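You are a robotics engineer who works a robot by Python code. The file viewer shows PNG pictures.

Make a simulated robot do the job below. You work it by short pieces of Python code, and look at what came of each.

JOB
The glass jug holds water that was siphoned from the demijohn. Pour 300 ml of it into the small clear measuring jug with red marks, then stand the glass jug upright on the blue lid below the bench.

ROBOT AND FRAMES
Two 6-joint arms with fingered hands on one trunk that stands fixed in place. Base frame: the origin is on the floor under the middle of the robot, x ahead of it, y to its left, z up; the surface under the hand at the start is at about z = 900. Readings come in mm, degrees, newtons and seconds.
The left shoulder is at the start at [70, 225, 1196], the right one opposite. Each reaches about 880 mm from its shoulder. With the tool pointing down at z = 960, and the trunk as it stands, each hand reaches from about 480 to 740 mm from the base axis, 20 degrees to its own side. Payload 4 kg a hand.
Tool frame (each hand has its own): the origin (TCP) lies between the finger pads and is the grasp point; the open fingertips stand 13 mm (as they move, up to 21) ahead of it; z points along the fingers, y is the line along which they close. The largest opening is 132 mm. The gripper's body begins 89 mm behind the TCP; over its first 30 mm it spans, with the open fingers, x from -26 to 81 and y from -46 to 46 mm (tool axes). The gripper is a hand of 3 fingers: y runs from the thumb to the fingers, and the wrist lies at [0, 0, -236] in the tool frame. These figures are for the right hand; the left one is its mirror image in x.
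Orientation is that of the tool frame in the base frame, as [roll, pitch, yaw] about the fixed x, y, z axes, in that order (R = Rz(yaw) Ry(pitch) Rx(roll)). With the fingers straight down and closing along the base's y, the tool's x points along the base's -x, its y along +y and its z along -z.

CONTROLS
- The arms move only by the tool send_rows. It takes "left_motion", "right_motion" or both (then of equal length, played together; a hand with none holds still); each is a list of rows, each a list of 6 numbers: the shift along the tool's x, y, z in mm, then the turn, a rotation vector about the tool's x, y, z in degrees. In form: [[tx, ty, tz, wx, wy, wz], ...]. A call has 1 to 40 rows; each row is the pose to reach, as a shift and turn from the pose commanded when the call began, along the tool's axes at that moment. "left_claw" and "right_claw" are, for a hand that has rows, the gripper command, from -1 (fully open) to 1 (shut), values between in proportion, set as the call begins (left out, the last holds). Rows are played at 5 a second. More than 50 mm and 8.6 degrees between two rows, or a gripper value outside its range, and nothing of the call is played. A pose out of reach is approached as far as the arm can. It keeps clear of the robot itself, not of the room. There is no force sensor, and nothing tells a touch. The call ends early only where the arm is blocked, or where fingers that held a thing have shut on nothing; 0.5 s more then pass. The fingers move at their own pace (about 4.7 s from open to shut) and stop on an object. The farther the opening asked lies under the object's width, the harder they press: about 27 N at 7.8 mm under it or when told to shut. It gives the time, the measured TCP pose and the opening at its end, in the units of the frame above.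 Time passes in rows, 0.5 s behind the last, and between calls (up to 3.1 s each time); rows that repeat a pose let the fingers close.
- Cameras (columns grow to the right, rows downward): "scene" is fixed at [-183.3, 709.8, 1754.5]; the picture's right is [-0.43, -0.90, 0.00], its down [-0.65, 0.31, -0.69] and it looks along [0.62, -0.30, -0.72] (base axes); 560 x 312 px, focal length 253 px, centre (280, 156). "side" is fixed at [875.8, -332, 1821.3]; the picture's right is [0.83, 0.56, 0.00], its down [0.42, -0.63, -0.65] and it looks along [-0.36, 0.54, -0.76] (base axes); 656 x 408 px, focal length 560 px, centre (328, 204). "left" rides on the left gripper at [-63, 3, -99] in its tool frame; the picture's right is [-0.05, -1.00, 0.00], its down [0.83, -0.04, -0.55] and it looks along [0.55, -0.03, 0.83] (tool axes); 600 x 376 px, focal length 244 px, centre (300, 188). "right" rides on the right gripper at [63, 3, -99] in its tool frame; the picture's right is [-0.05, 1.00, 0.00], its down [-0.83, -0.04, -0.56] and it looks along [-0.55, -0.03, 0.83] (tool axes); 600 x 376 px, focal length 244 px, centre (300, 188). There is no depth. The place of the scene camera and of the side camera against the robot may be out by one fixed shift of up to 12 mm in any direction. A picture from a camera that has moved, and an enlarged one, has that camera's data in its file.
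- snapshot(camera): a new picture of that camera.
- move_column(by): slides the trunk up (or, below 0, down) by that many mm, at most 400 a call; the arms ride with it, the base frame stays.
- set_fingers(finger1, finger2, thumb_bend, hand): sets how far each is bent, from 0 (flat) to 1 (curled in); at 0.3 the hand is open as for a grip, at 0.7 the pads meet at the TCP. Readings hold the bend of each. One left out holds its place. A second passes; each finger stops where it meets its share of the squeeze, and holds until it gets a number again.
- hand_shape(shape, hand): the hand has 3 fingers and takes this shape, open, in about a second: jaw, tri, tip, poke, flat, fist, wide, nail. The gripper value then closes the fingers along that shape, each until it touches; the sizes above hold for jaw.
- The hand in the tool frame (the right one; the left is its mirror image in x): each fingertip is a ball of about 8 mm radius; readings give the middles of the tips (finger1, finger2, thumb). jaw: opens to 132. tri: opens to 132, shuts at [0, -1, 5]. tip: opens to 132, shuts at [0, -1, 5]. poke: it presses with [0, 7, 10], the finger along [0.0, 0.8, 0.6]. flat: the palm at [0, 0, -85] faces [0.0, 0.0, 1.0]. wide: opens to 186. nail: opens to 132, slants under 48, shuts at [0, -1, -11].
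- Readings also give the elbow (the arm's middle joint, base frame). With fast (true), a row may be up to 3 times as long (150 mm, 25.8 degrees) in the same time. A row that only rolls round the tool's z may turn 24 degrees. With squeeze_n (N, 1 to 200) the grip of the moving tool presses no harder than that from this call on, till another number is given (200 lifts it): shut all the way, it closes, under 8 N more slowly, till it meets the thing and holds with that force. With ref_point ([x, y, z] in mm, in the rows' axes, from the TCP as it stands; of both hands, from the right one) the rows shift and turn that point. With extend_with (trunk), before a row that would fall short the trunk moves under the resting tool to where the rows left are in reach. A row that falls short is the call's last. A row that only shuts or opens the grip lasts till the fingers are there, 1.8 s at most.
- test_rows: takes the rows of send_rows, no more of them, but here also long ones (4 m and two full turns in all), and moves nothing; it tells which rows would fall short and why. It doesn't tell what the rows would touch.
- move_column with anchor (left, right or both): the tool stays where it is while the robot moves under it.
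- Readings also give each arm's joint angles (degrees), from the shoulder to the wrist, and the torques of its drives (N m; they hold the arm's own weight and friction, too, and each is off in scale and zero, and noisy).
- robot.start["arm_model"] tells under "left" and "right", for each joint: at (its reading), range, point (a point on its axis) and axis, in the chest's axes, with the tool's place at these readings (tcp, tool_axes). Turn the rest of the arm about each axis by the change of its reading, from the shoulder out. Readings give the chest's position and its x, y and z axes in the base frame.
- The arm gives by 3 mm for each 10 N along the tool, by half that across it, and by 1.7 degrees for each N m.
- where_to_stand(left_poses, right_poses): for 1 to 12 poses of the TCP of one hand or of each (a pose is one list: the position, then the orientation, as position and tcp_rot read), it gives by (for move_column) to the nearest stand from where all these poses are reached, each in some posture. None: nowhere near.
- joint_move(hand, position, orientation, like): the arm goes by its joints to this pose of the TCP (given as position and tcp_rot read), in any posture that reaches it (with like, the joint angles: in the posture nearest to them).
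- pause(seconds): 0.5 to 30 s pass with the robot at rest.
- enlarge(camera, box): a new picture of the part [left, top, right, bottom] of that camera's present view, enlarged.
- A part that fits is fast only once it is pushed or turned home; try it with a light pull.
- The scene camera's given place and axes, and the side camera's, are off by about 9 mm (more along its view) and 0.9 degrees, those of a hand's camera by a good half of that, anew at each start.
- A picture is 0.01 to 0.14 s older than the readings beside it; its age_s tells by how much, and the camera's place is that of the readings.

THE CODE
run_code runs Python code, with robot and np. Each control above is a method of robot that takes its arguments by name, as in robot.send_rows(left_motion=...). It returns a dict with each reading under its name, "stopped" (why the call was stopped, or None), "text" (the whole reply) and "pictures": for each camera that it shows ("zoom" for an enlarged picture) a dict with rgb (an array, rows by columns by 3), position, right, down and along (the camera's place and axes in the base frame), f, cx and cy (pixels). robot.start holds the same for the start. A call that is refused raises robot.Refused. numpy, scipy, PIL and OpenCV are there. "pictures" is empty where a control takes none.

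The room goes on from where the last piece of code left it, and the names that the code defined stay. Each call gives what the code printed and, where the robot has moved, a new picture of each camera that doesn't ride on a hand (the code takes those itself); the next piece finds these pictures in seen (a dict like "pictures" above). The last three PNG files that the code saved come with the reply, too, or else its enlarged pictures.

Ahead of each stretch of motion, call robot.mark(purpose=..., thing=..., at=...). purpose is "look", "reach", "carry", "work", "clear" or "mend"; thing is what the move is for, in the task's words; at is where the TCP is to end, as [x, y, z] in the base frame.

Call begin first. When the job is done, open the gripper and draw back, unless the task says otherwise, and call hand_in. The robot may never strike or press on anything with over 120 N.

Request:
begin()

```text
The code runs in /workdir/runs/start0.
time_s: 0.0
left_position: [549.2, 225.0, 1240.0]
left_tcp_rot: [180.0, -0.3, -180.0]
left_gripper_width: 132.1
left_shape: jaw
left_bend: [0.3, 0.3, 0.3]
left_fingertips: [[-12.2, 74.0, 5.4], [12.7, 73.7, 5.1], [0.0, -74.3, 3.9]]
left_joint angles: [161.5, 0.0, 0.0, 77.9, -0.1, -82.6, 90.0]
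left_joint torques: [16.93, 0.36, -0.42, -4.63, 0.02, 0.01, 0.01]
left_elbow: [199.6, 222.9, 1491.5]
right_position: [546.8, -225.4, 1240.8]
right_tcp_rot: [179.9, 0.0, 180.0]
right_gripper_width: 131.9
right_shape: jaw
right_bend: [0.3, 0.3, 0.3]
right_fingertips: [[11.5, 74.2, 4.9], [-12.7, 74.2, 5.0], [0.4, -75.3, 4.2]]
right_joint angles: [161.5, 0.0, 0.0, 77.8, 0.0, -82.7, -90.0]
right_joint torques: [13.96, -0.56, 1.15, -6.55, -0.28, 0.11, 0.21]
right_elbow: [200.1, -224.9, 1494.5]
trunk travel left (down, up): [-729.0, 111.0]
chest position: [23.0, 0.2, 1194.9]
chest axes: [[0.9998, 0.0, -0.0191], [0.0, 1.0, 0.0], [0.0191, 0.0, 0.9998]]
at 0 s; pictures: scene, side
```

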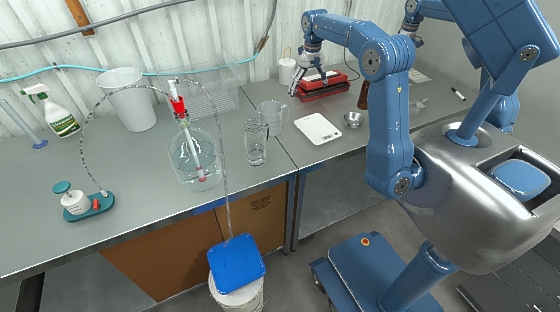

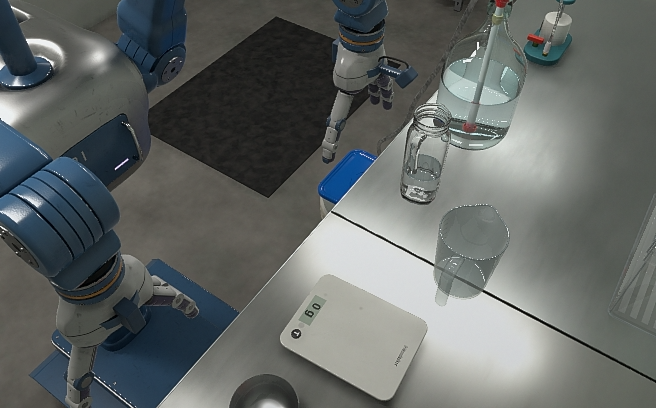

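```python
from PIL import Image
import json
print(robot.start.keys())
print(robot.start['arm_model'])
def save(p,name,scale=1):
    im=Image.fromarray(np.asarray(p['rgb']).astype(np.uint8))
    if scale!=1: im=im.resize((int(im.width*scale),int(im.height*scale)),Image.LANCZOS)
    im.save(name)
r=robot.enlarge(camera='side',box=[380,90,540,320]); z1=r['pictures']['zoom']; save(z1,'a.png'); print(z1['rgb'].shape,{k:v for k,v in z1.items() if k!='rgb'})
r=robot.enlarge(camera='scene',box=[225,85,365,175]); z2=r['pictures']['zoom']; save(z2,'b.png'); print(z2['rgb'].shape,{k:v for k,v in z2.items() if k!='rgb'})
r=robot.enlarge(camera='scene',box=[170,190,330,312]); z3=r['pictures']['zoom']; save(z3,'c.png'); print(z3['rgb'].shape,{k:v for k,v in z3.items() if k!='rgb'})
```

```text
dict_keys(['stopped', 'text', 'time_s', 'left_position', 'left_tcp_rot', 'left_gripper_width', 'left_shape', 'left_bend', 'left_fingertips', 'left_joint angles', 'left_joint torques', 'left_elbow', 'right_position', 'right_tcp_rot', 'right_gripper_width', 'right_shape', 'right_bend', 'right_fingertips', 'right_joint angles', 'right_joint torques', 'right_elbow', 'trunk travel left (down, up)', 'chest position', 'chest axes', 'pictures', 'arm_model'])
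{'left': {'at': [161.47, 0.02, 0.0, 77.91, -0.08, -82.62, 90.01], 'range': [[-66.0, 170.0], [-23.0, 147.0], [0.0, 0.0], [2.0, 144.0], [-164.0, 164.0], [-115.0, 115.0], [-172.0, 172.0]], 'point': [[47.1, 155.0, 1.3], [47.1, 225.0, 1.3], [76.1, 225.0, 93.7], [172.3, 225.1, 300.1], [276.3, 225.1, 320.5], [491.2, 225.1, 300.4], [493.1, 225.2, 245.5]], 'axis': [[0.0, -1.0, 0.0], [-0.9541, 0.0, 0.2995], [0.0, 0.0, 0.0], [-0.0001, 1.0, -0.0003], [-0.9957, -0.0001, 0.0931], [0.0, -1.0, -0.0011], [-0.0355, -0.0011, 0.9994]], 'slides': [False, False, False, False, False, False, False], 'tcp': [499.6, 225.4, 64.2], 'tool_axes': [[-0.9994, 0.0, -0.0355], [-0.0001, 1.0, 0.0011], [0.0355, 0.0011, -0.9994]]}, 'right': {'at': [161.51, 0.0, 0.0, 77.75, 0.0, -82.75, -90.0], 'range': [[-66.0, 170.0], [-23.0, 147.0], [0.0, 0.0], [2.0, 144.0], [-164.0, 164.0], [-115.0, 115.0], [-172.0, 172.0]], 'point': [[47.1, -155.0, 1.3], [47.1, -225.0, 1.3], [76.0, -225.0, 93.7], [172.1, -225.0, 300.2], [276.0, -225.0, 321.0], [491.0, -225.0, 301.6], [493.0, -225.0, 246.7]], 'axis': [[0.0, -1.0, 0.0], [0.9543, 0.0, -0.2989], [0.0, 0.0, 0.0], [0.0, 1.0, 0.0], [0.996, 0.0, -0.0897], [0.0, -1.0, 0.0], [0.0368, 0.0, -0.9993]], 'slides': [False, False, False, False, False, False, False], 'tcp': [499.7, -225.0, 65.4], 'tool_axes': [[-0.9993, 0.0, -0.0368], [0.0, 1.0, 0.0], [0.0368, 0.0, -0.9993]]}}
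(408, 656, 3) {'position': array([ 875.8, -332. , 1821.3]), 'right': array([0.8307, 0.5567, 0.    ]), 'down': array([ 0.4232, -0.6315, -0.6497]), 'along': array([-0.3617,  0.5397, -0.7602]), 'f': 994.3, 'cx': 93.8, 'cy': 202.2, 'age_s': 0.101}
(312, 560, 3) {'position': array([-183.3,  709.8, 1754.5]), 'right': array([-0.4306, -0.9026,  0.    ]), 'down': array([-0.6518,  0.311 , -0.6917]), 'along': array([ 0.6243, -0.2978, -0.7222]), 'f': 876.8, 'cx': 228.0, 'cy': 246.1, 'age_s': 0.111}
(312, 560, 3) {'position': array([-183.3,  709.8, 1754.5]), 'right': array([-0.4306, -0.9026,  0.    ]), 'down': array([-0.6518,  0.311 , -0.6917]), 'along': array([ 0.6243, -0.2978, -0.7222]), 'f': 646.9, 'cx': 356.7, 'cy': -87.0, 'age_s': 0.111}
at 0 s; pictures: a.png, b.png, c.png
```

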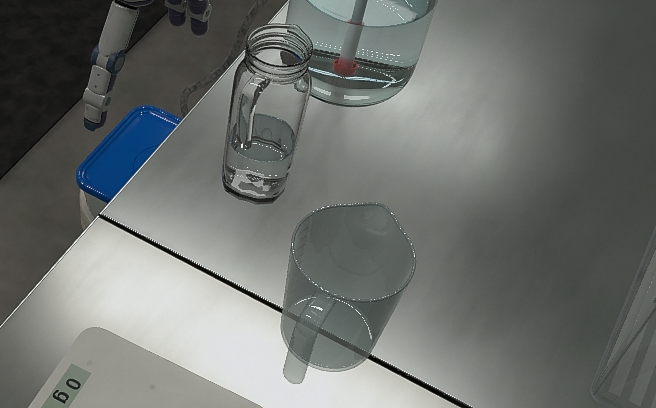

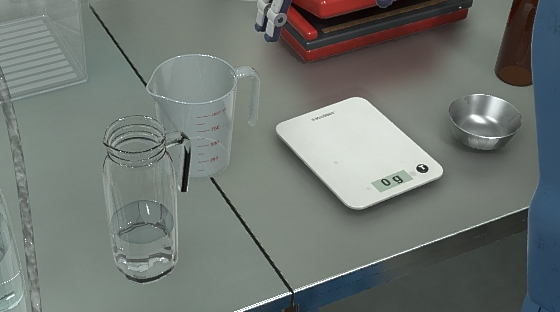

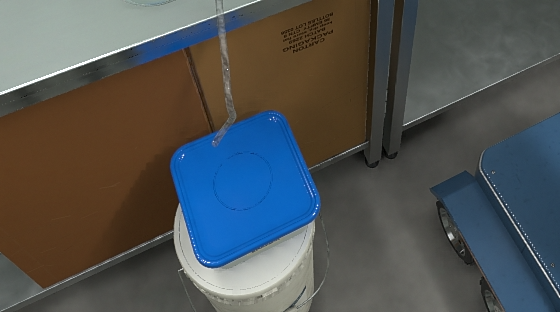

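```python
def zoom(cam,box,name=None,scale=2):
    r=robot.enlarge(camera=cam,box=box); z=r['pictures']['zoom']
    if name: save(z,name,scale)
    print(name,z['rgb'].shape,z['f'],z['cx'],z['cy'])
    return z
za=zoom('scene',[235,92,325,142],'a.png')
zb=zoom('scene',[212,115,305,169],'b.png')
zc=zoom('side',[345,98,515,208],'c.png')
```

```text
a.png (312, 560, 3) 1573.8 280.0 398.7
b.png (312, 560, 3) 1461.4 404.2 236.9
c.png (408, 656, 3) 2078.9 -50.3 393.2
at 0 s; pictures: a.png, b.png, c.png
```

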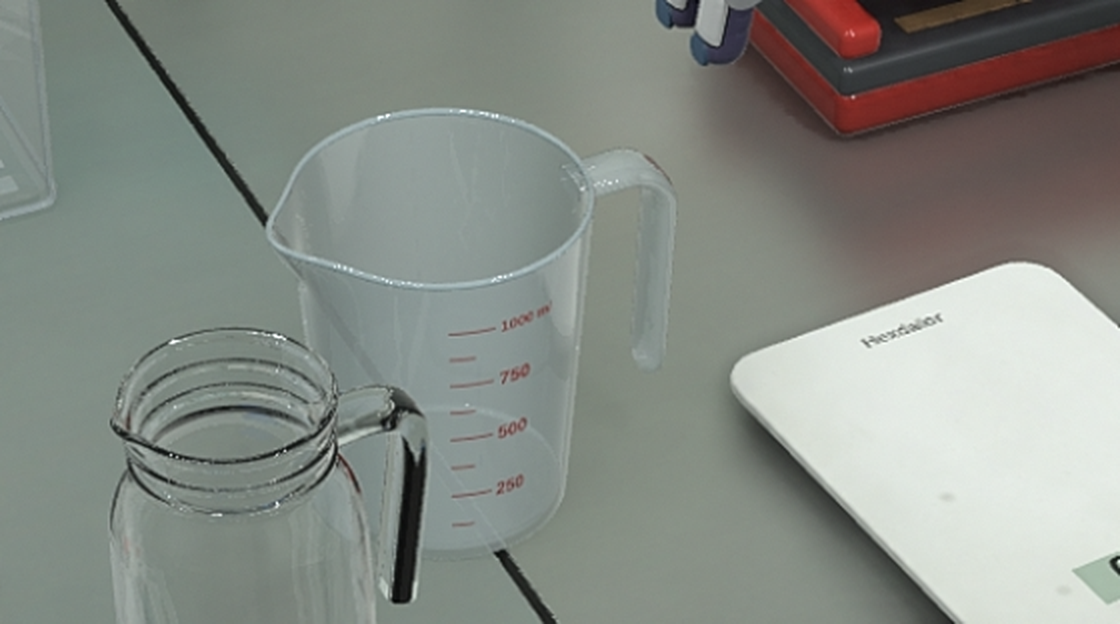

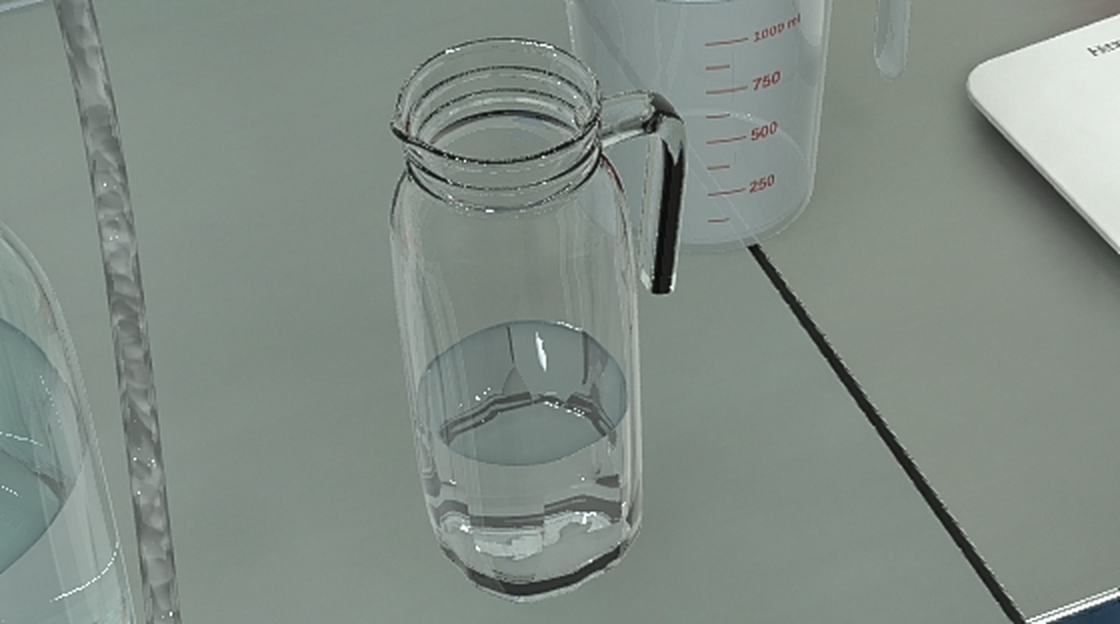

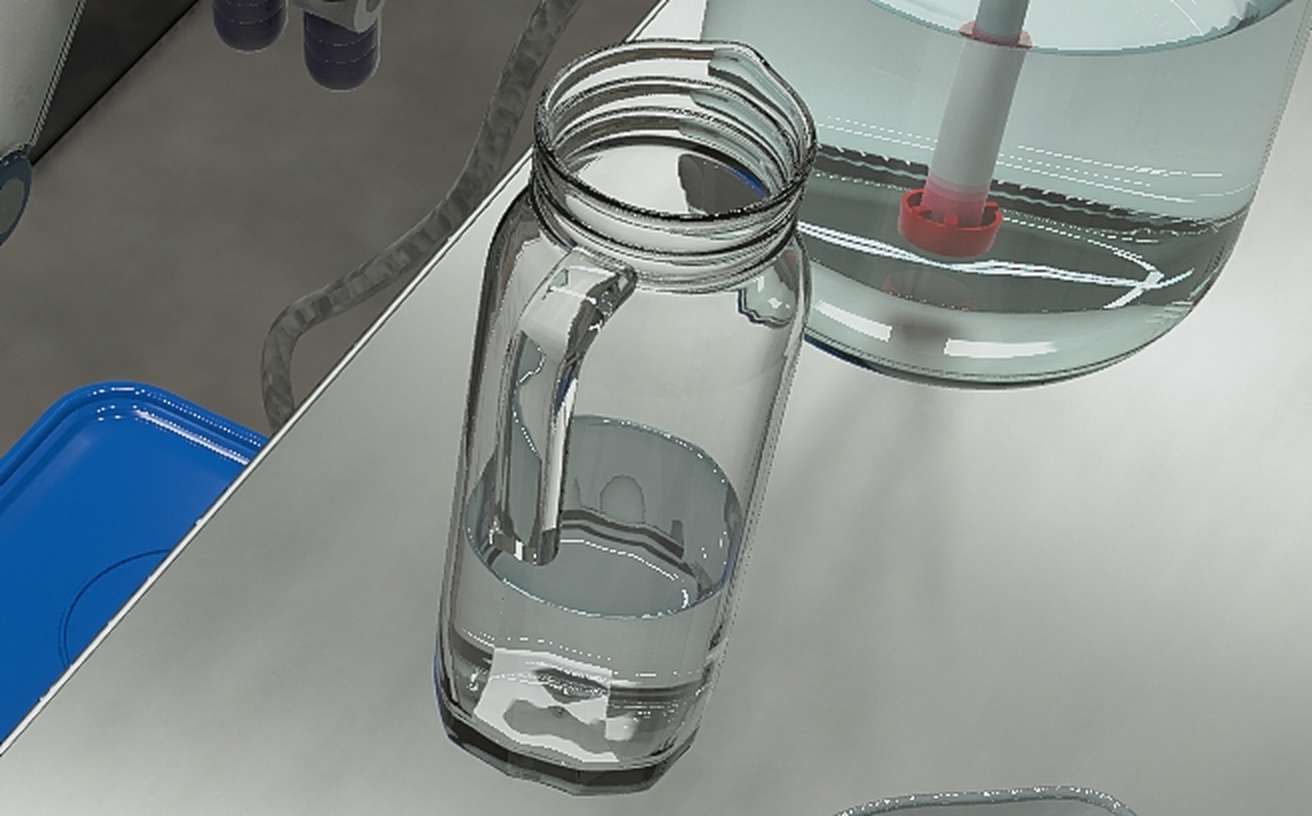

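```python
def snap(cam,name=None,scale=2):
    r=robot.snapshot(camera=cam); p=r['pictures'][cam]
    if name: save(p,name,scale)
    return p
L0=snap('left','a.png'); R0=snap('right','b.png'); S0=snap('scene','c.png',3); D0=snap('side')
for p in (L0,R0,S0,D0): print({k:v for k,v in p.items() if k!='rgb'})
```

```text
{'position': array([ 610.5,  228.2, 1338.1]), 'right': array([ 0.0534, -0.9985, -0.0016]), 'down': array([-0.8286, -0.0451,  0.558 ]), 'along': array([-0.5573, -0.0284, -0.8298]), 'f': 244.2, 'cx': 300.0, 'cy': 188.0, 'age_s': 0.112}
{'position': array([ 484.1, -220.5, 1339.2]), 'right': array([ 5.250e-02,  9.986e-01, -7.000e-04]), 'down': array([ 0.8315, -0.0433,  0.5538]), 'along': array([ 0.5531, -0.0297, -0.8327]), 'f': 244.2, 'cx': 300.0, 'cy': 188.0, 'age_s': 0.097}
{'position': array([-183.3,  709.8, 1754.5]), 'right': array([-0.4306, -0.9026,  0.    ]), 'down': array([-0.6518,  0.311 , -0.6917]), 'along': array([ 0.6243, -0.2978, -0.7222]), 'f': 252.9, 'cx': 280.0, 'cy': 156.0, 'age_s': 0.111}
{'position': array([ 875.8, -332. , 1821.3]), 'right': array([0.8307, 0.5567, 0.    ]), 'down': array([ 0.4232, -0.6315, -0.6497]), 'along': array([-0.3617,  0.5397, -0.7602]), 'f': 560.5, 'cx': 328.0, 'cy': 204.0, 'age_s': 0.101}
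at 0 s; pictures: a.png, b.png, c.png
```

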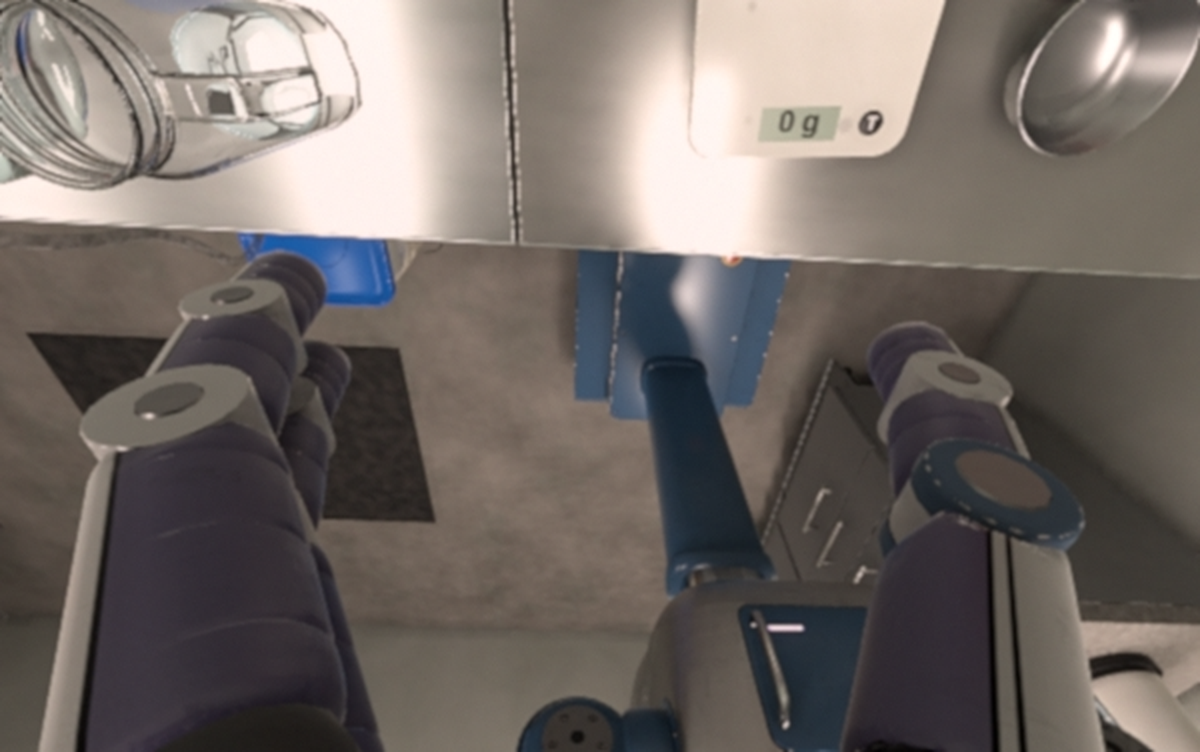

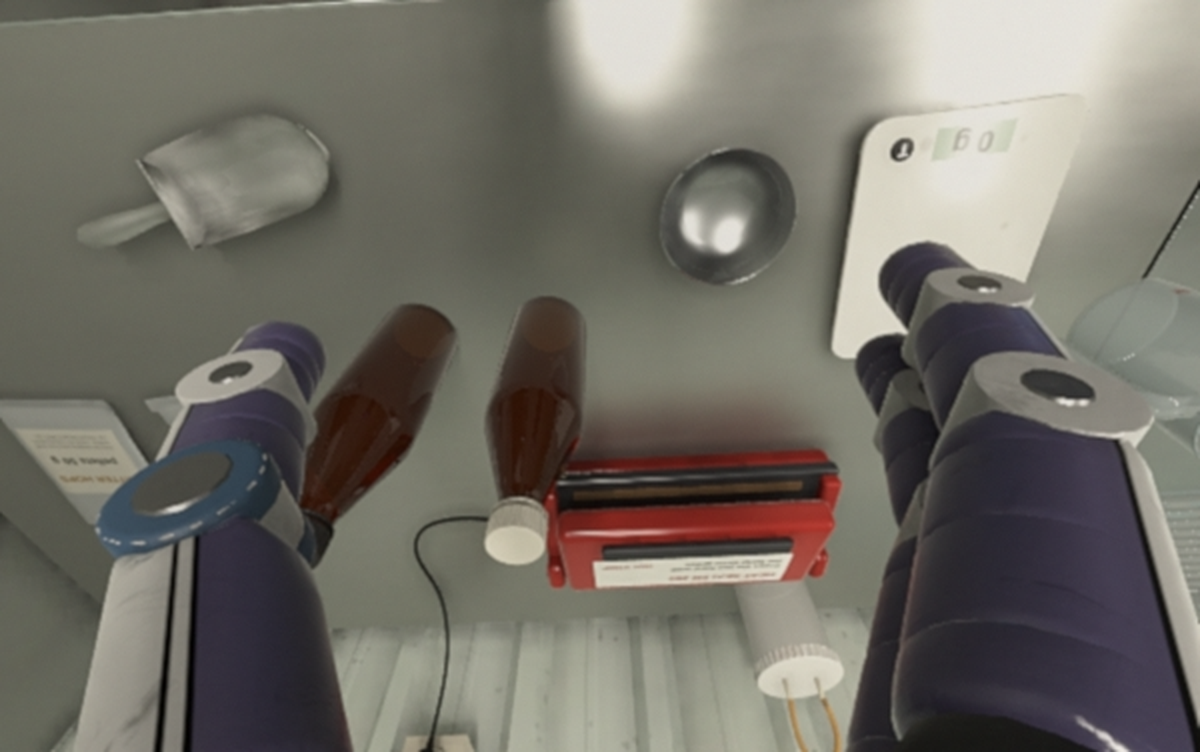

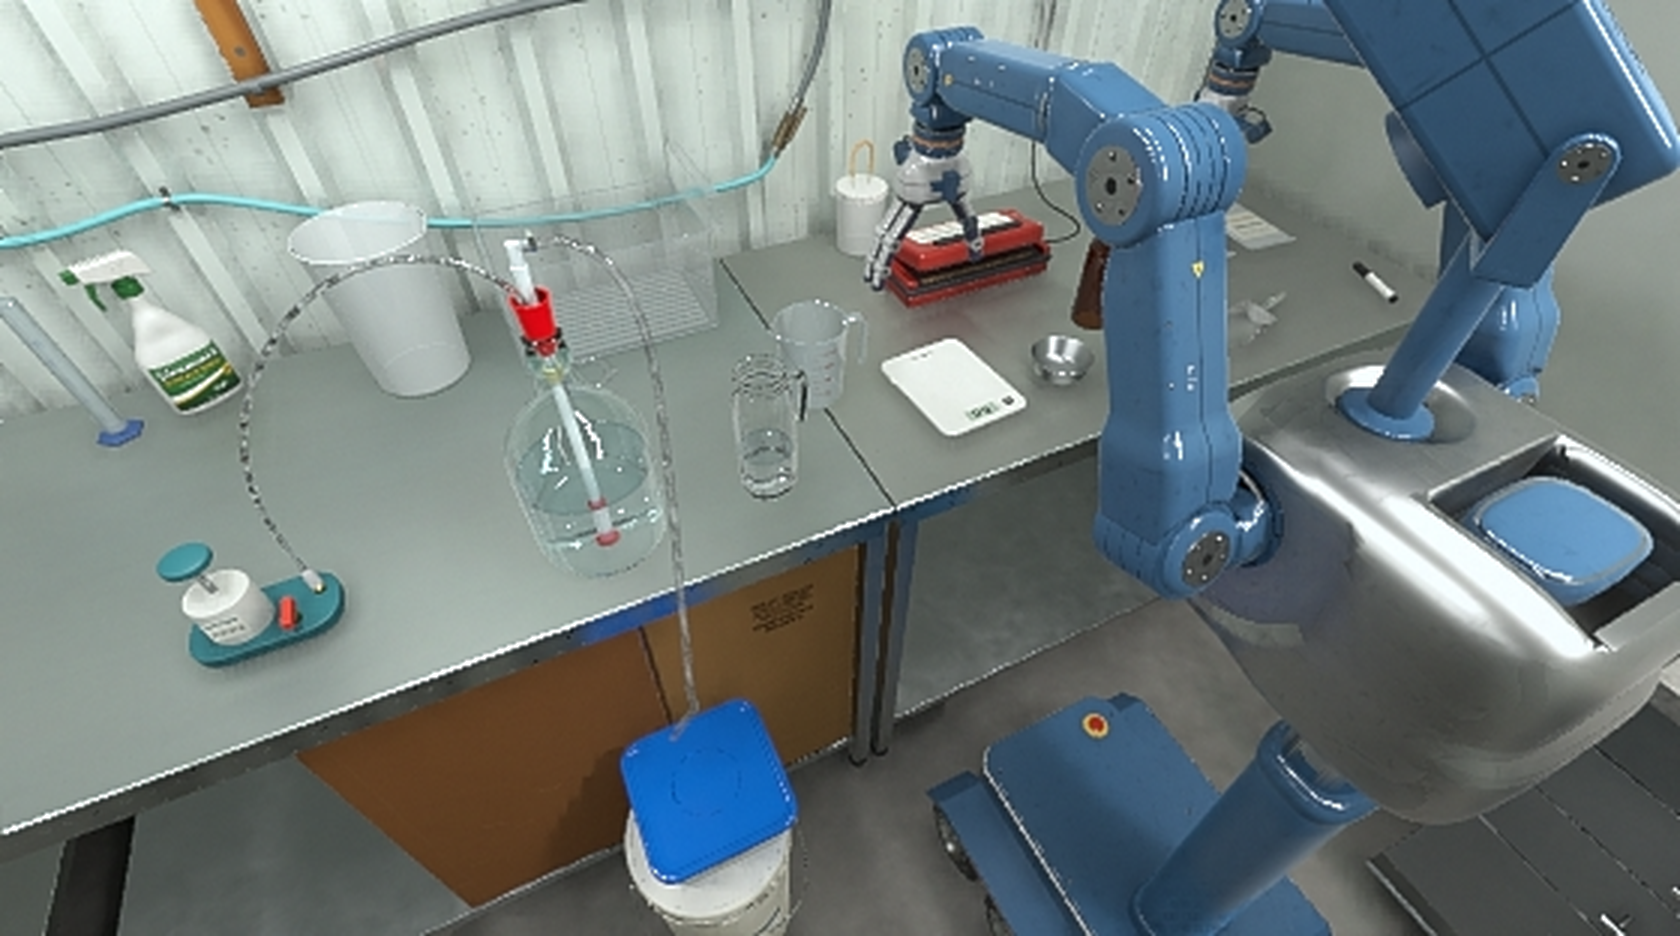

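```python
from scipy.spatial.transform import Rotation as Rot
from scipy.optimize import least_squares
np.set_printoptions(precision=1,suppress=True)
def ray(p,u,v):
    d=np.array(p['along'])+np.array(p['right'])*(u-p['cx'])/p['f']+np.array(p['down'])*(v-p['cy'])/p['f']
    return np.array(p['position'],float), d/np.linalg.norm(d)
def proj(p,X):
    d=np.asarray(X,float)-np.array(p['position'])
    z=d@np.array(p['along'])
    return np.stack([p['cx']+p['f']*(d@np.array(p['right']))/z,p['cy']+p['f']*(d@np.array(p['down']))/z],-1)
def onz(p,u,v,z):
    o,d=ray(p,u,v); return o+d*(z-o[2])/d[2]
def tri(*obs):
    A=np.zeros((3,3));b=np.zeros(3)
    for p,u,v in obs:
        o,d=ray(p,u,v); M=np.eye(3)-np.outer(d,d); A+=M; b+=M@o
    X=np.linalg.solve(A,b)
    res=[np.linalg.norm(np.cross(X-ray(p,u,v)[0],ray(p,u,v)[1])) for p,u,v in obs]
    return X,np.array(res)
print('T',tri((L0,871/2,123/2),(R0,902/2,149/2),(z2,422.5,168.5),(D0,296.5,333.5)))
print('T LR',tri((L0,871/2,123/2),(R0,902/2,149/2)))
print('T SD',tri((z2,422.5,168.5),(D0,296.5,333.5)))
print('seam',tri((L0,517/2,243/2),(z2,293,291),(z1,100,215)))
print('seam SD',tri((z2,293,291),(z1,100,215)))
print('glass mouth',tri((zb,500/2,100/2),(zc,675/2,130/2)))
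print('glass spout',tri((zb,392/2,128/2),(zc,745/2,45/2)))
print('glass handle bottom',tri((zb,660/2,290/2),(zc,525/2,555/2)))
print('water',tri((zb,523/2,392/2),(zc,605/2,516/2)))
print('meas mouth',tri((za,440/2,199/2),(z1,353,251)))
print('meas spout',tri((za,268/2,236/2),(z1,385,205)))
print('meas handle',tri((za,648/2,362/2),(z1,294,378)))
zd=zoom('side',[270,265,440,405],'a.png'); ze=zoom('scene',[275,105,368,172],'b.png'); zf=zoom('side',[290,60,460,225],'c.png')
```

```text
T (array([568.2,  25.3, 908.4]), array([11.5,  7. ,  9.9,  6.5]))
T LR (array([567.6,  16.7, 911.5]), array([5.6, 5.6]))
T SD (array([566. ,  34.2, 907.4]), array([3.1, 3.1]))
seam (array([454.2, 307.4, 892.3]), array([9.4, 4.9, 6.1]))
seam SD (array([452. , 313.6, 893.7]), array([0.2, 0.2]))
glass mouth (array([ 580.6,  465.6, 1113.6]), array([1.9, 1.9]))
glass spout (array([ 581. ,  504.9, 1114.8]), array([2., 2.]))
glass handle bottom (array([ 580.3,  410.2, 1002.7]), array([2.4, 2.4]))
water (array([581.2, 466.9, 970.7]), array([1.1, 1.1]))
meas mouth (array([ 751.4,  316.8, 1033.7]), array([1.3, 1.3]))
meas spout (array([ 754.2,  387.6, 1036.9]), array([1.8, 1.8]))
meas handle (array([752.2, 223.1, 920.8]), array([0.8, 0.8]))
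a.png (408, 656, 3) 1633.4 249.3 -177.8
b.png (312, 560, 3) 1177.9 86.7 237.5
c.png (408, 656, 3) 1385.9 211.8 356.1
at 0 s; pictures: a.png, b.png, c.png
```

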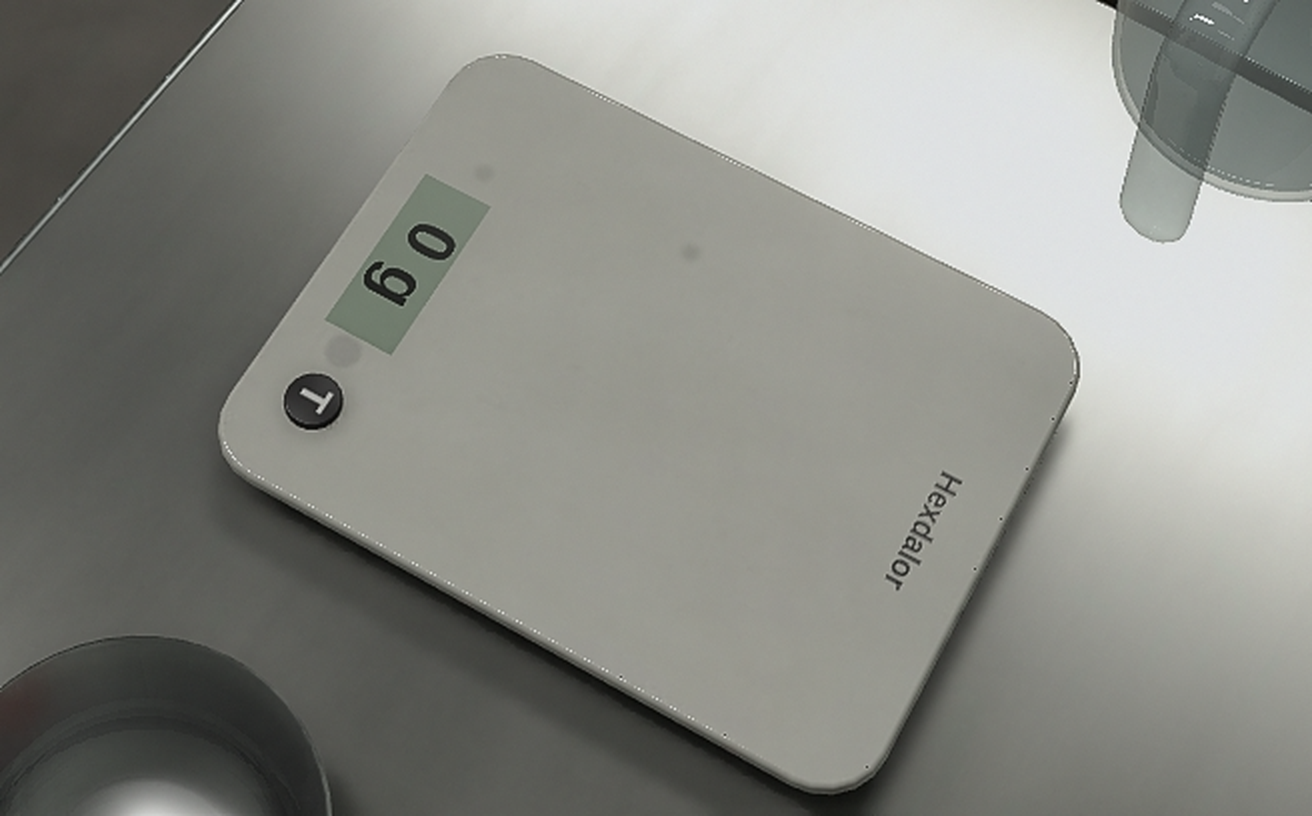

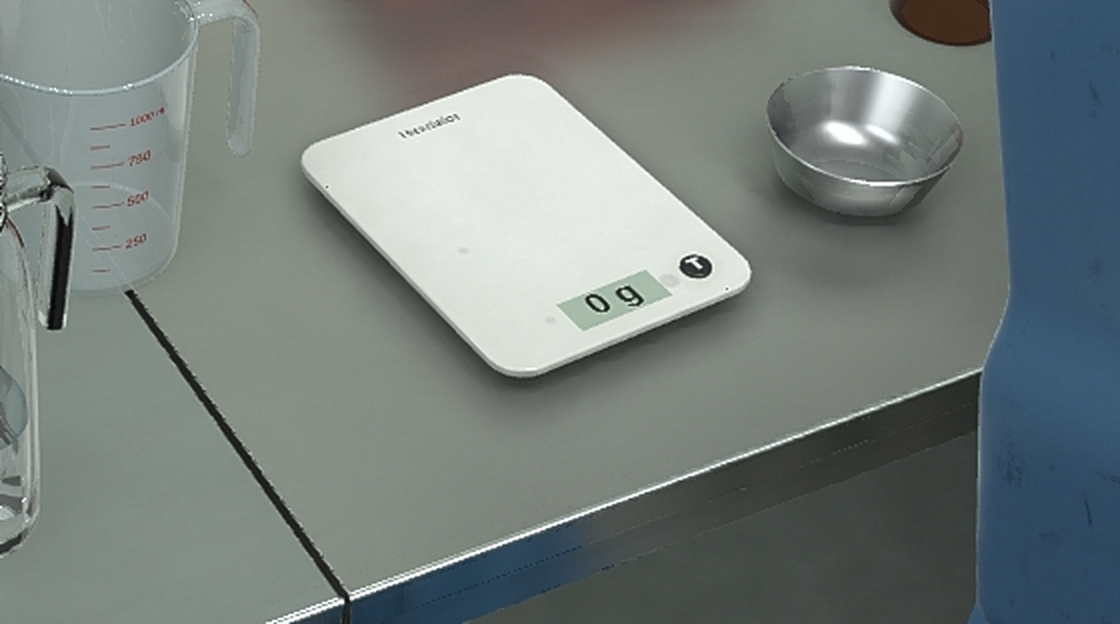

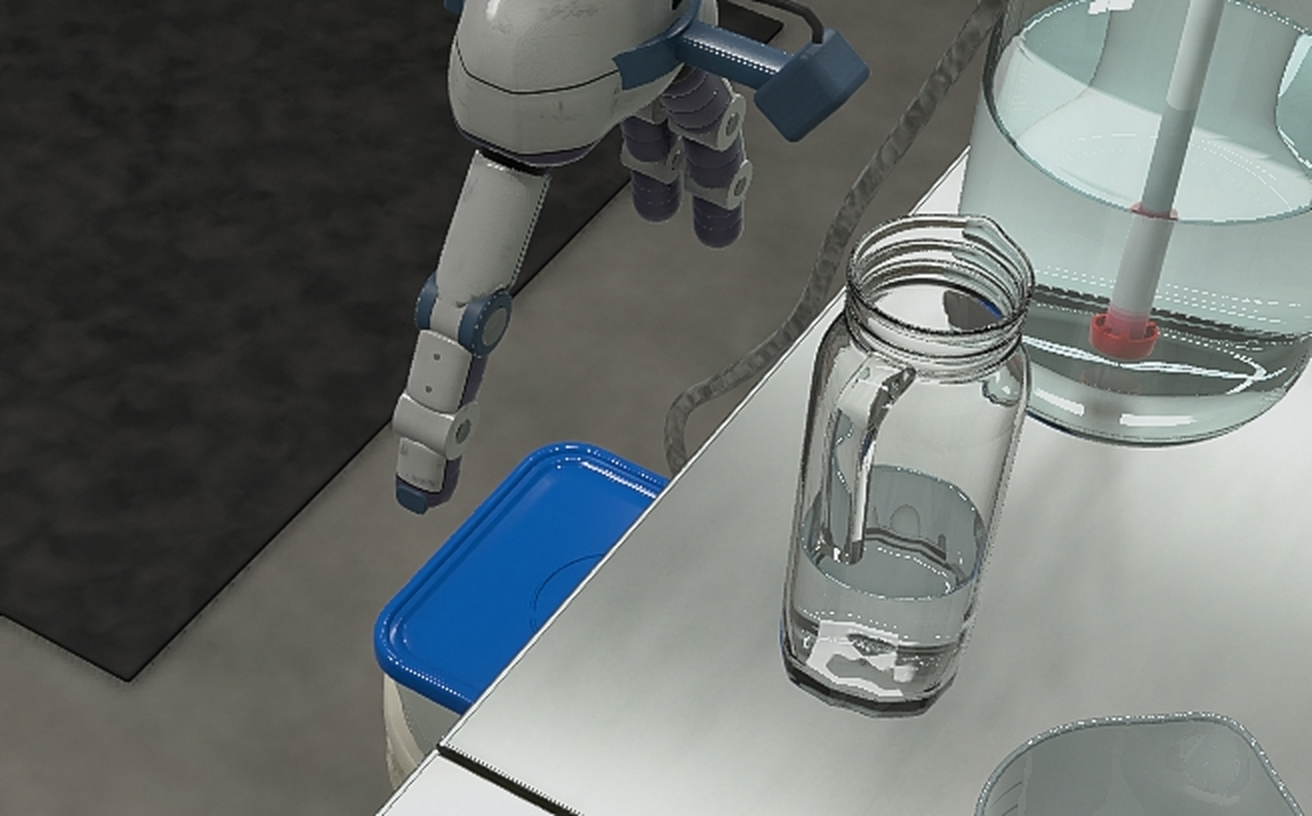

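```python
zg=zoom('scene',[275,55,365,105],'a.png'); zh=zoom('scene',[170,215,305,300],'b.png'); zi=zoom('side',[330,0,530,170],'c.png')
```

```text
a.png (312, 560, 3) 1573.8 31.1 628.9
b.png (312, 560, 3) 928.4 436.0 -216.6
c.png (408, 656, 3) 1345.2 83.2 489.6
at 0 s; pictures: a.png, b.png, c.png
```

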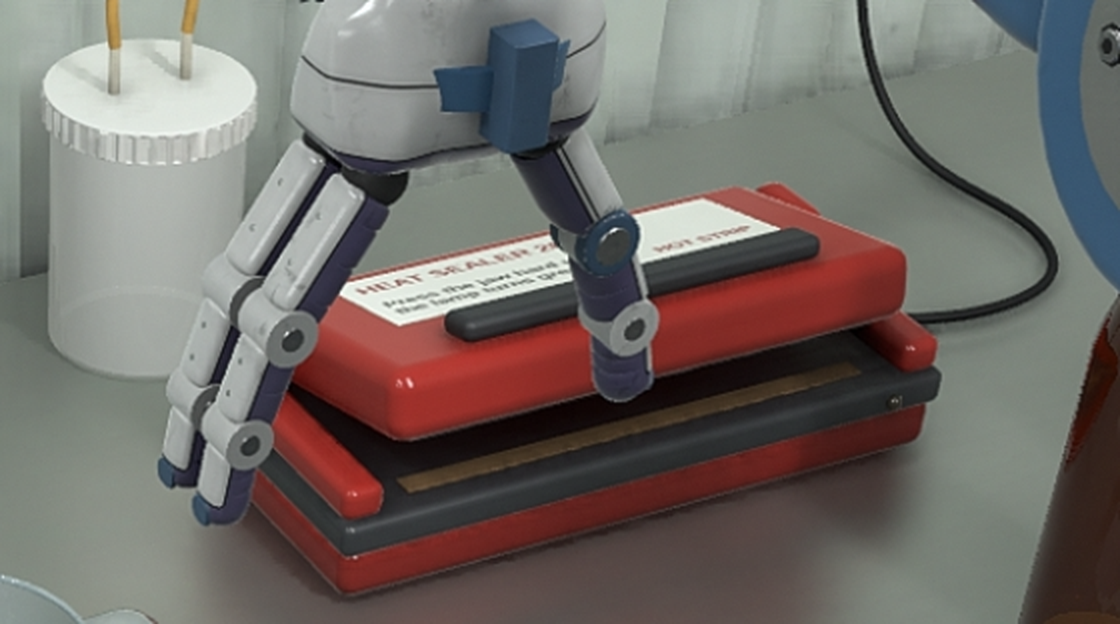

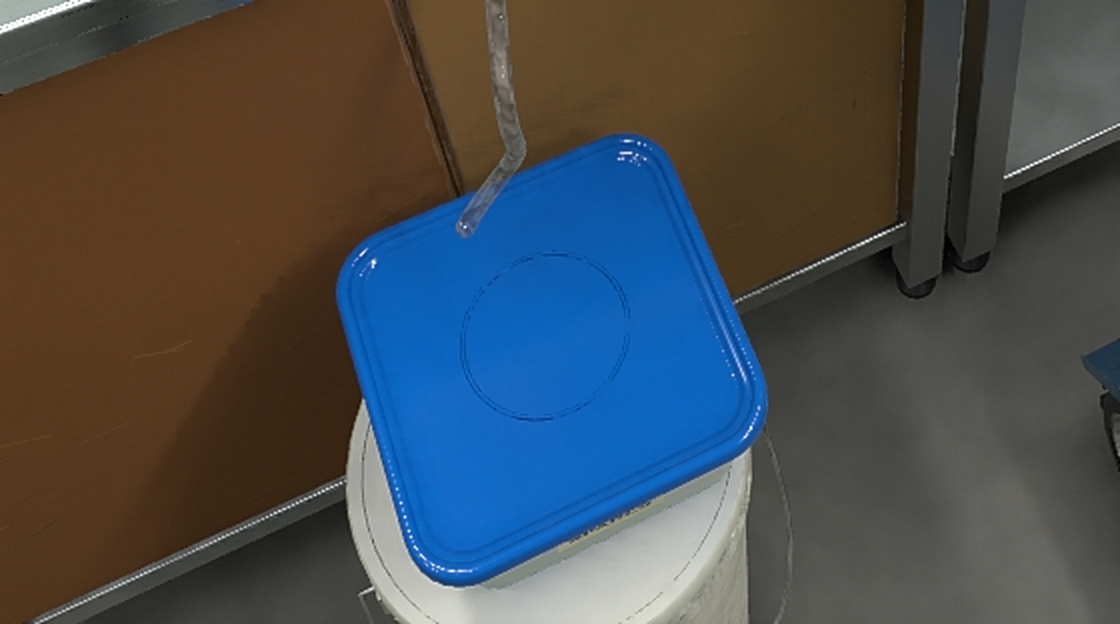

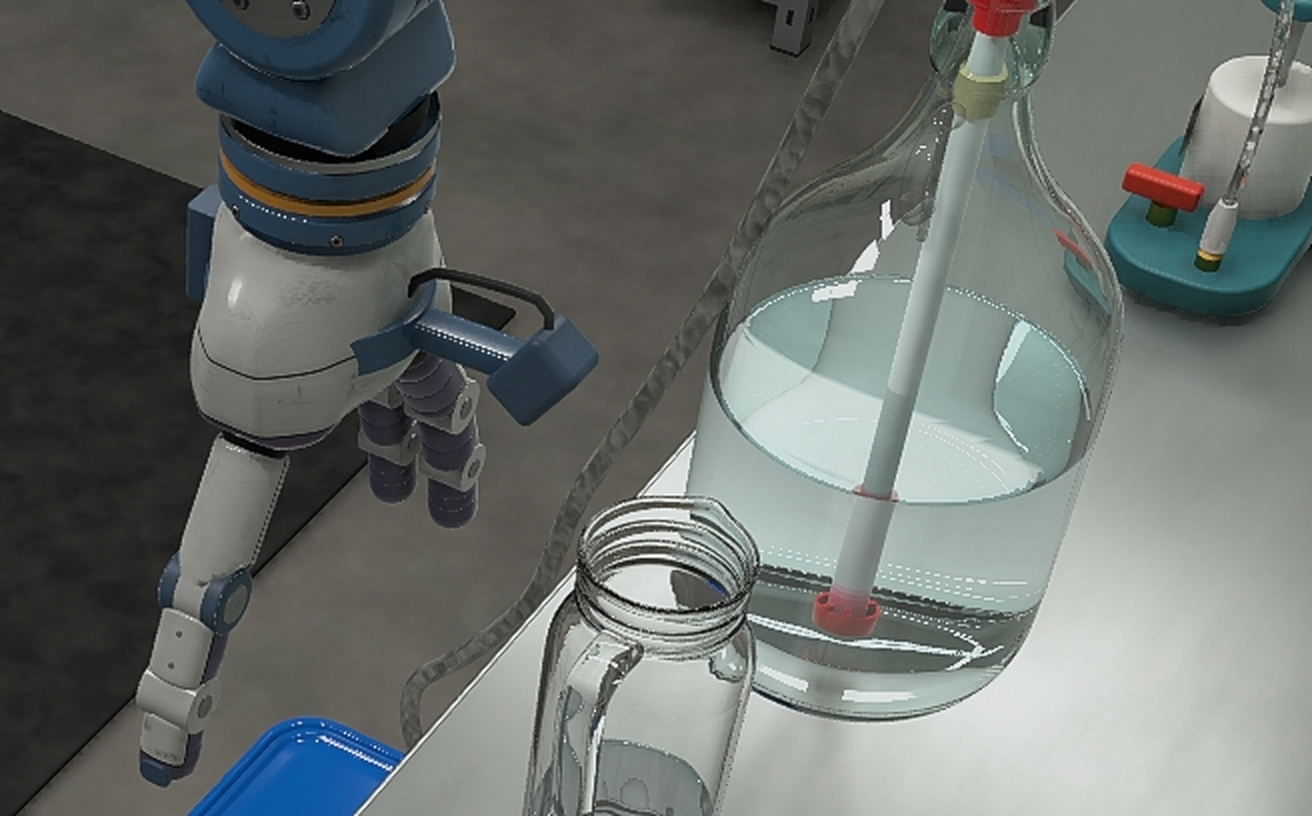

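```python
zj=zoom('left',[0,0,250,170],'a.png'); zk=zoom('left',[330,0,480,94],'b.png'); zl=zoom('right',[410,30,560,124],'c.png')
```

```text
a.png (376, 600, 3) 540.2 663.5 415.8
b.png (376, 600, 3) 977.0 -120.0 752.0
c.png (376, 600, 3) 977.0 -440.0 632.0
at 0 s; pictures: a.png, b.png, c.png
```

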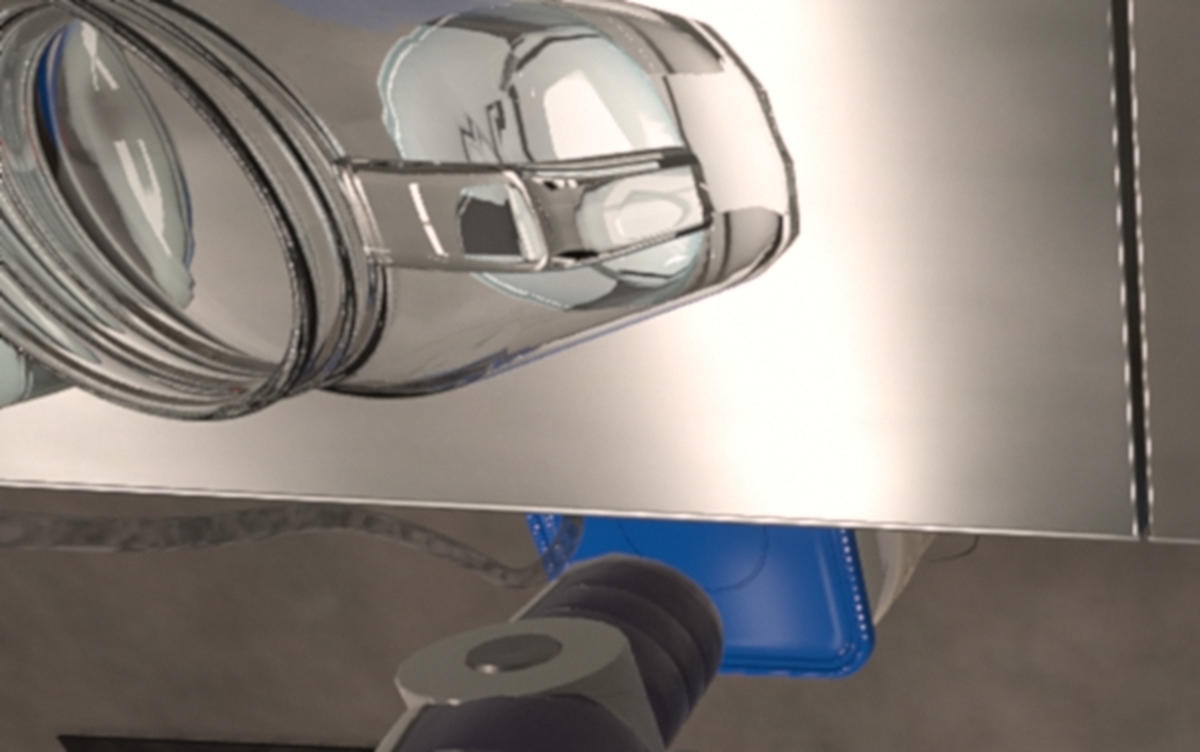

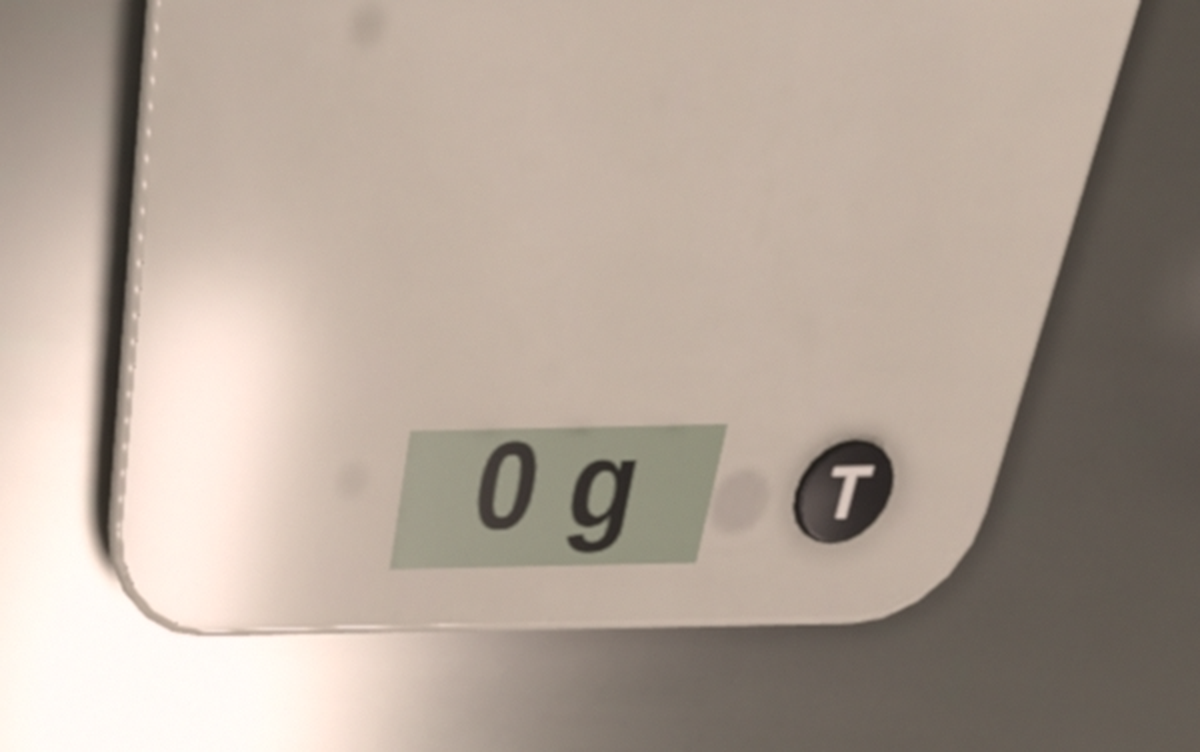

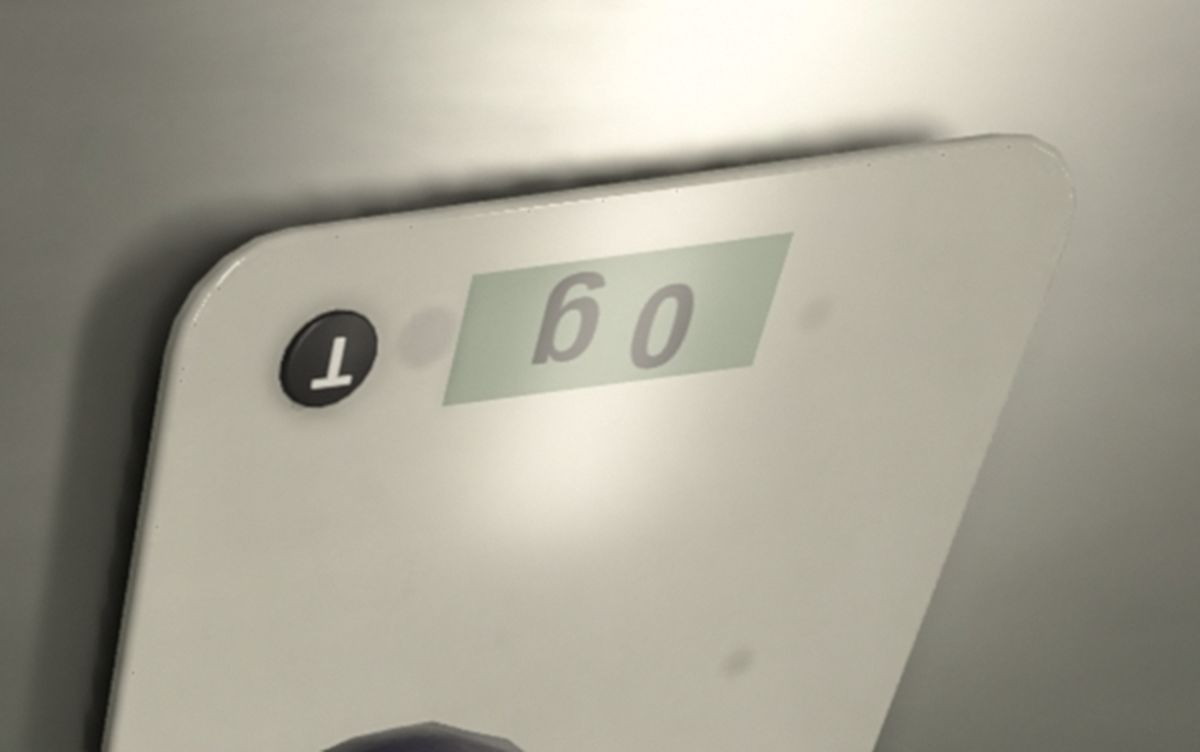

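```python
st=robot.start
def Rm(e): return Rot.from_euler('xyz',e,degrees=True).as_matrix()
def tips(s,h): 
    return np.array(s[h+'_position'])+np.array(s[h+'_fingertips'])@Rm(s[h+'_tcp_rot']).T
for p,c in [(z1,'side'),(zc,'side'),(zd,'side'),(zf,'side'),(zi,'side'),(D0,'side'),(z2,'scene'),(z3,'scene'),(za,'scene'),(zb,'scene'),(ze,'scene'),(zg,'scene'),(zh,'scene'),(S0,'scene'),(L0,'left'),(zj,'left'),(zk,'left'),(R0,'right'),(zl,'right')]: p['cam']=c
cams=['scene','side','left','right']
def corr(p,c):
    B=np.array([p['right'],p['down'],p['along']]).T
    B2=B@Rot.from_rotvec(np.radians(c[3:6])).as_matrix()
    q=dict(p); q['position']=np.array(p['position'])+B@c[:3]; q['right'],q['down'],q['along']=B2.T
    return q
free={
'TL':[(zk,410,432),(zl,752,365),(zd,490,207),(ze,556,302)],
'TR':[(zk,727,424),(zl,442,406),(zd,391,355),(ze,646,270)],
'BR':[(zk,696,562),(zl,473,275),(zd,325,320),(ze,673,296)],
'BL':[(zk,390,569),(zl,794,232),(zd,426,174),(ze,583,331)],
'spot':[(zk,367,25),(zl,737,662),(zd,690,253),(ze,463,251)],
'seam':[(zj,1143,537),(ze,346,597),(zf,441,749)],
'gm':[(zb,500,100),(zc,675,131)],
'water':[(zb,523,392),(zc,605,516)],
'hb':[(zb,660,287),(zc,525,550),(zj,697,195)],
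'mh':[(za,648,357),(z1,588,750)],
'ms':[(za,268,236),(z1,770,410)],
'foot':[(S0,608*2/3,537*2/3),(zi,846,614)],
'valve':[(S0,289*2/3,610*2/3),(zi,1163,186)],
}
sig={'gm':1,'water':1,'hb':2,'mh':2,'ms':2,'foot':3,'valve':3,'seam':0.7}
tl=tips(st,'left'); tr=tips(st,'right')
known=[(zg,183,464,tl[0],1.5),(zg,222,499,tl[1],1.),(zg,623,375,tl[2],1.),(zi,453,504,tl[0],1.),(zi,392,480,tl[1],1.),(zi,168,758,tl[2],1.5),
(L0,285,292,tl[0],1.5),(L0,320,370,tl[1],1.5),(L0,910,360,tl[2],1.5),(R0,920,283,tr[0],1.5),(R0,886,364,tr[1],1.5),(R0,285,360,tr[2],1.5)]
def perp(p,u,v,X):
    o,d=ray(p,u,v); return np.cross(X-o,d)
def bundle():
    names=list(free)
    X0=np.array([tri(*[(p,u/2,v/2) for p,u,v in free[n]])[0] for n in names])
    def f(x):
        C=dict(zip(cams,x[:24].reshape(4,6))); P=x[24:].reshape(-1,3); r=[]
        for n,X in zip(names,P):
            for p,u,v in free[n]: r+=list(perp(corr(p,C[p['cam']]),u/2,v/2,X)/sig.get(n,0.4))
        for p,u,v,X,s in known: r+=list(perp(corr(p,C[p['cam']]),u/2,v/2,X)/s)
        for c in cams:
            s=np.array([7,7,10,.55,.55,.55]) if c in('scene','side') else np.array([3,3,4,.3,.3,.3])
            r+=list(C[c]/s)
        r+=list((P[:5,2]-P[:5,2].mean())/0.5)
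        return np.array(r)
    s=least_squares(f,np.r_[np.zeros(24),X0.ravel()])
    C=dict(zip(cams,s.x[:24].reshape(4,6)))
    for c in cams: print(c,np.round(C[c],2).tolist())
    for n,X in zip(names,s.x[24:].reshape(-1,3)): print(n,X,[round(np.linalg.norm(perp(corr(p,C[p['cam']]),u/2,v/2,X)),1) for p,u,v in free[n]])
    print([round(np.linalg.norm(perp(corr(p,C[p['cam']]),u/2,v/2,X)),1) for p,u,v,X,s_ in known], s.cost)
    return C
CC=bundle()
```

```text
scene [4.16, -0.04, 2.05, 0.58, 0.54, -0.26]
side [1.55, 2.64, 4.86, -0.28, -0.38, -0.35]
left [-1.6, 0.48, 0.72, -0.3, 0.06, 0.35]
right [0.08, 3.01, 2.08, -0.38, 0.29, 0.46]
TL [575.8 103.6 918.9] [np.float64(0.4), np.float64(0.4), np.float64(0.3), np.float64(1.0)]
TR [579.7  44.2 918.2] [np.float64(0.1), np.float64(0.1), np.float64(0.1), np.float64(0.3)]
BR [555.9  42.6 918. ] [np.float64(0.3), np.float64(0.1), np.float64(0.1), np.float64(0.4)]
BL [551.9 102.2 918.3] [np.float64(0.0), np.float64(0.1), np.float64(0.0), np.float64(0.0)]
spot [636.1 125.6 917.8] [np.float64(0.1), np.float64(0.3), np.float64(0.1), np.float64(0.4)]
seam [455.4 296.8 899.2] [np.float64(0.4), np.float64(0.7), np.float64(0.3)]
gm [ 582.1  448.6 1117.4] [np.float64(0.2), np.float64(0.2)]
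water [582.2 449.  976.6] [np.float64(0.2), np.float64(0.2)]
hb [ 581.2  392.7 1010.5] [np.float64(1.0), np.float64(1.8), np.float64(0.9)]
mh [750.9 207.3 936.8] [np.float64(1.5), np.float64(1.5)]
ms [ 753.3  370.4 1045.3] [np.float64(0.3), np.float64(0.3)]
foot [583.9 699.9 898.8] [np.float64(2.0), np.float64(2.0)]
valve [ 593.5 1085.6  942.9] [np.float64(1.8), np.float64(1.8)]
[np.float64(1.2), np.float64(1.3), np.float64(1.6), np.float64(1.2), np.float64(0.9), np.float64(2.5), np.float64(1.9), np.float64(2.0), np.float64(0.6), np.float64(1.3), np.float64(1.1), np.float64(0.9)] 24.62811767895447
at 0 s; pictures: none, as the robot has not moved
```

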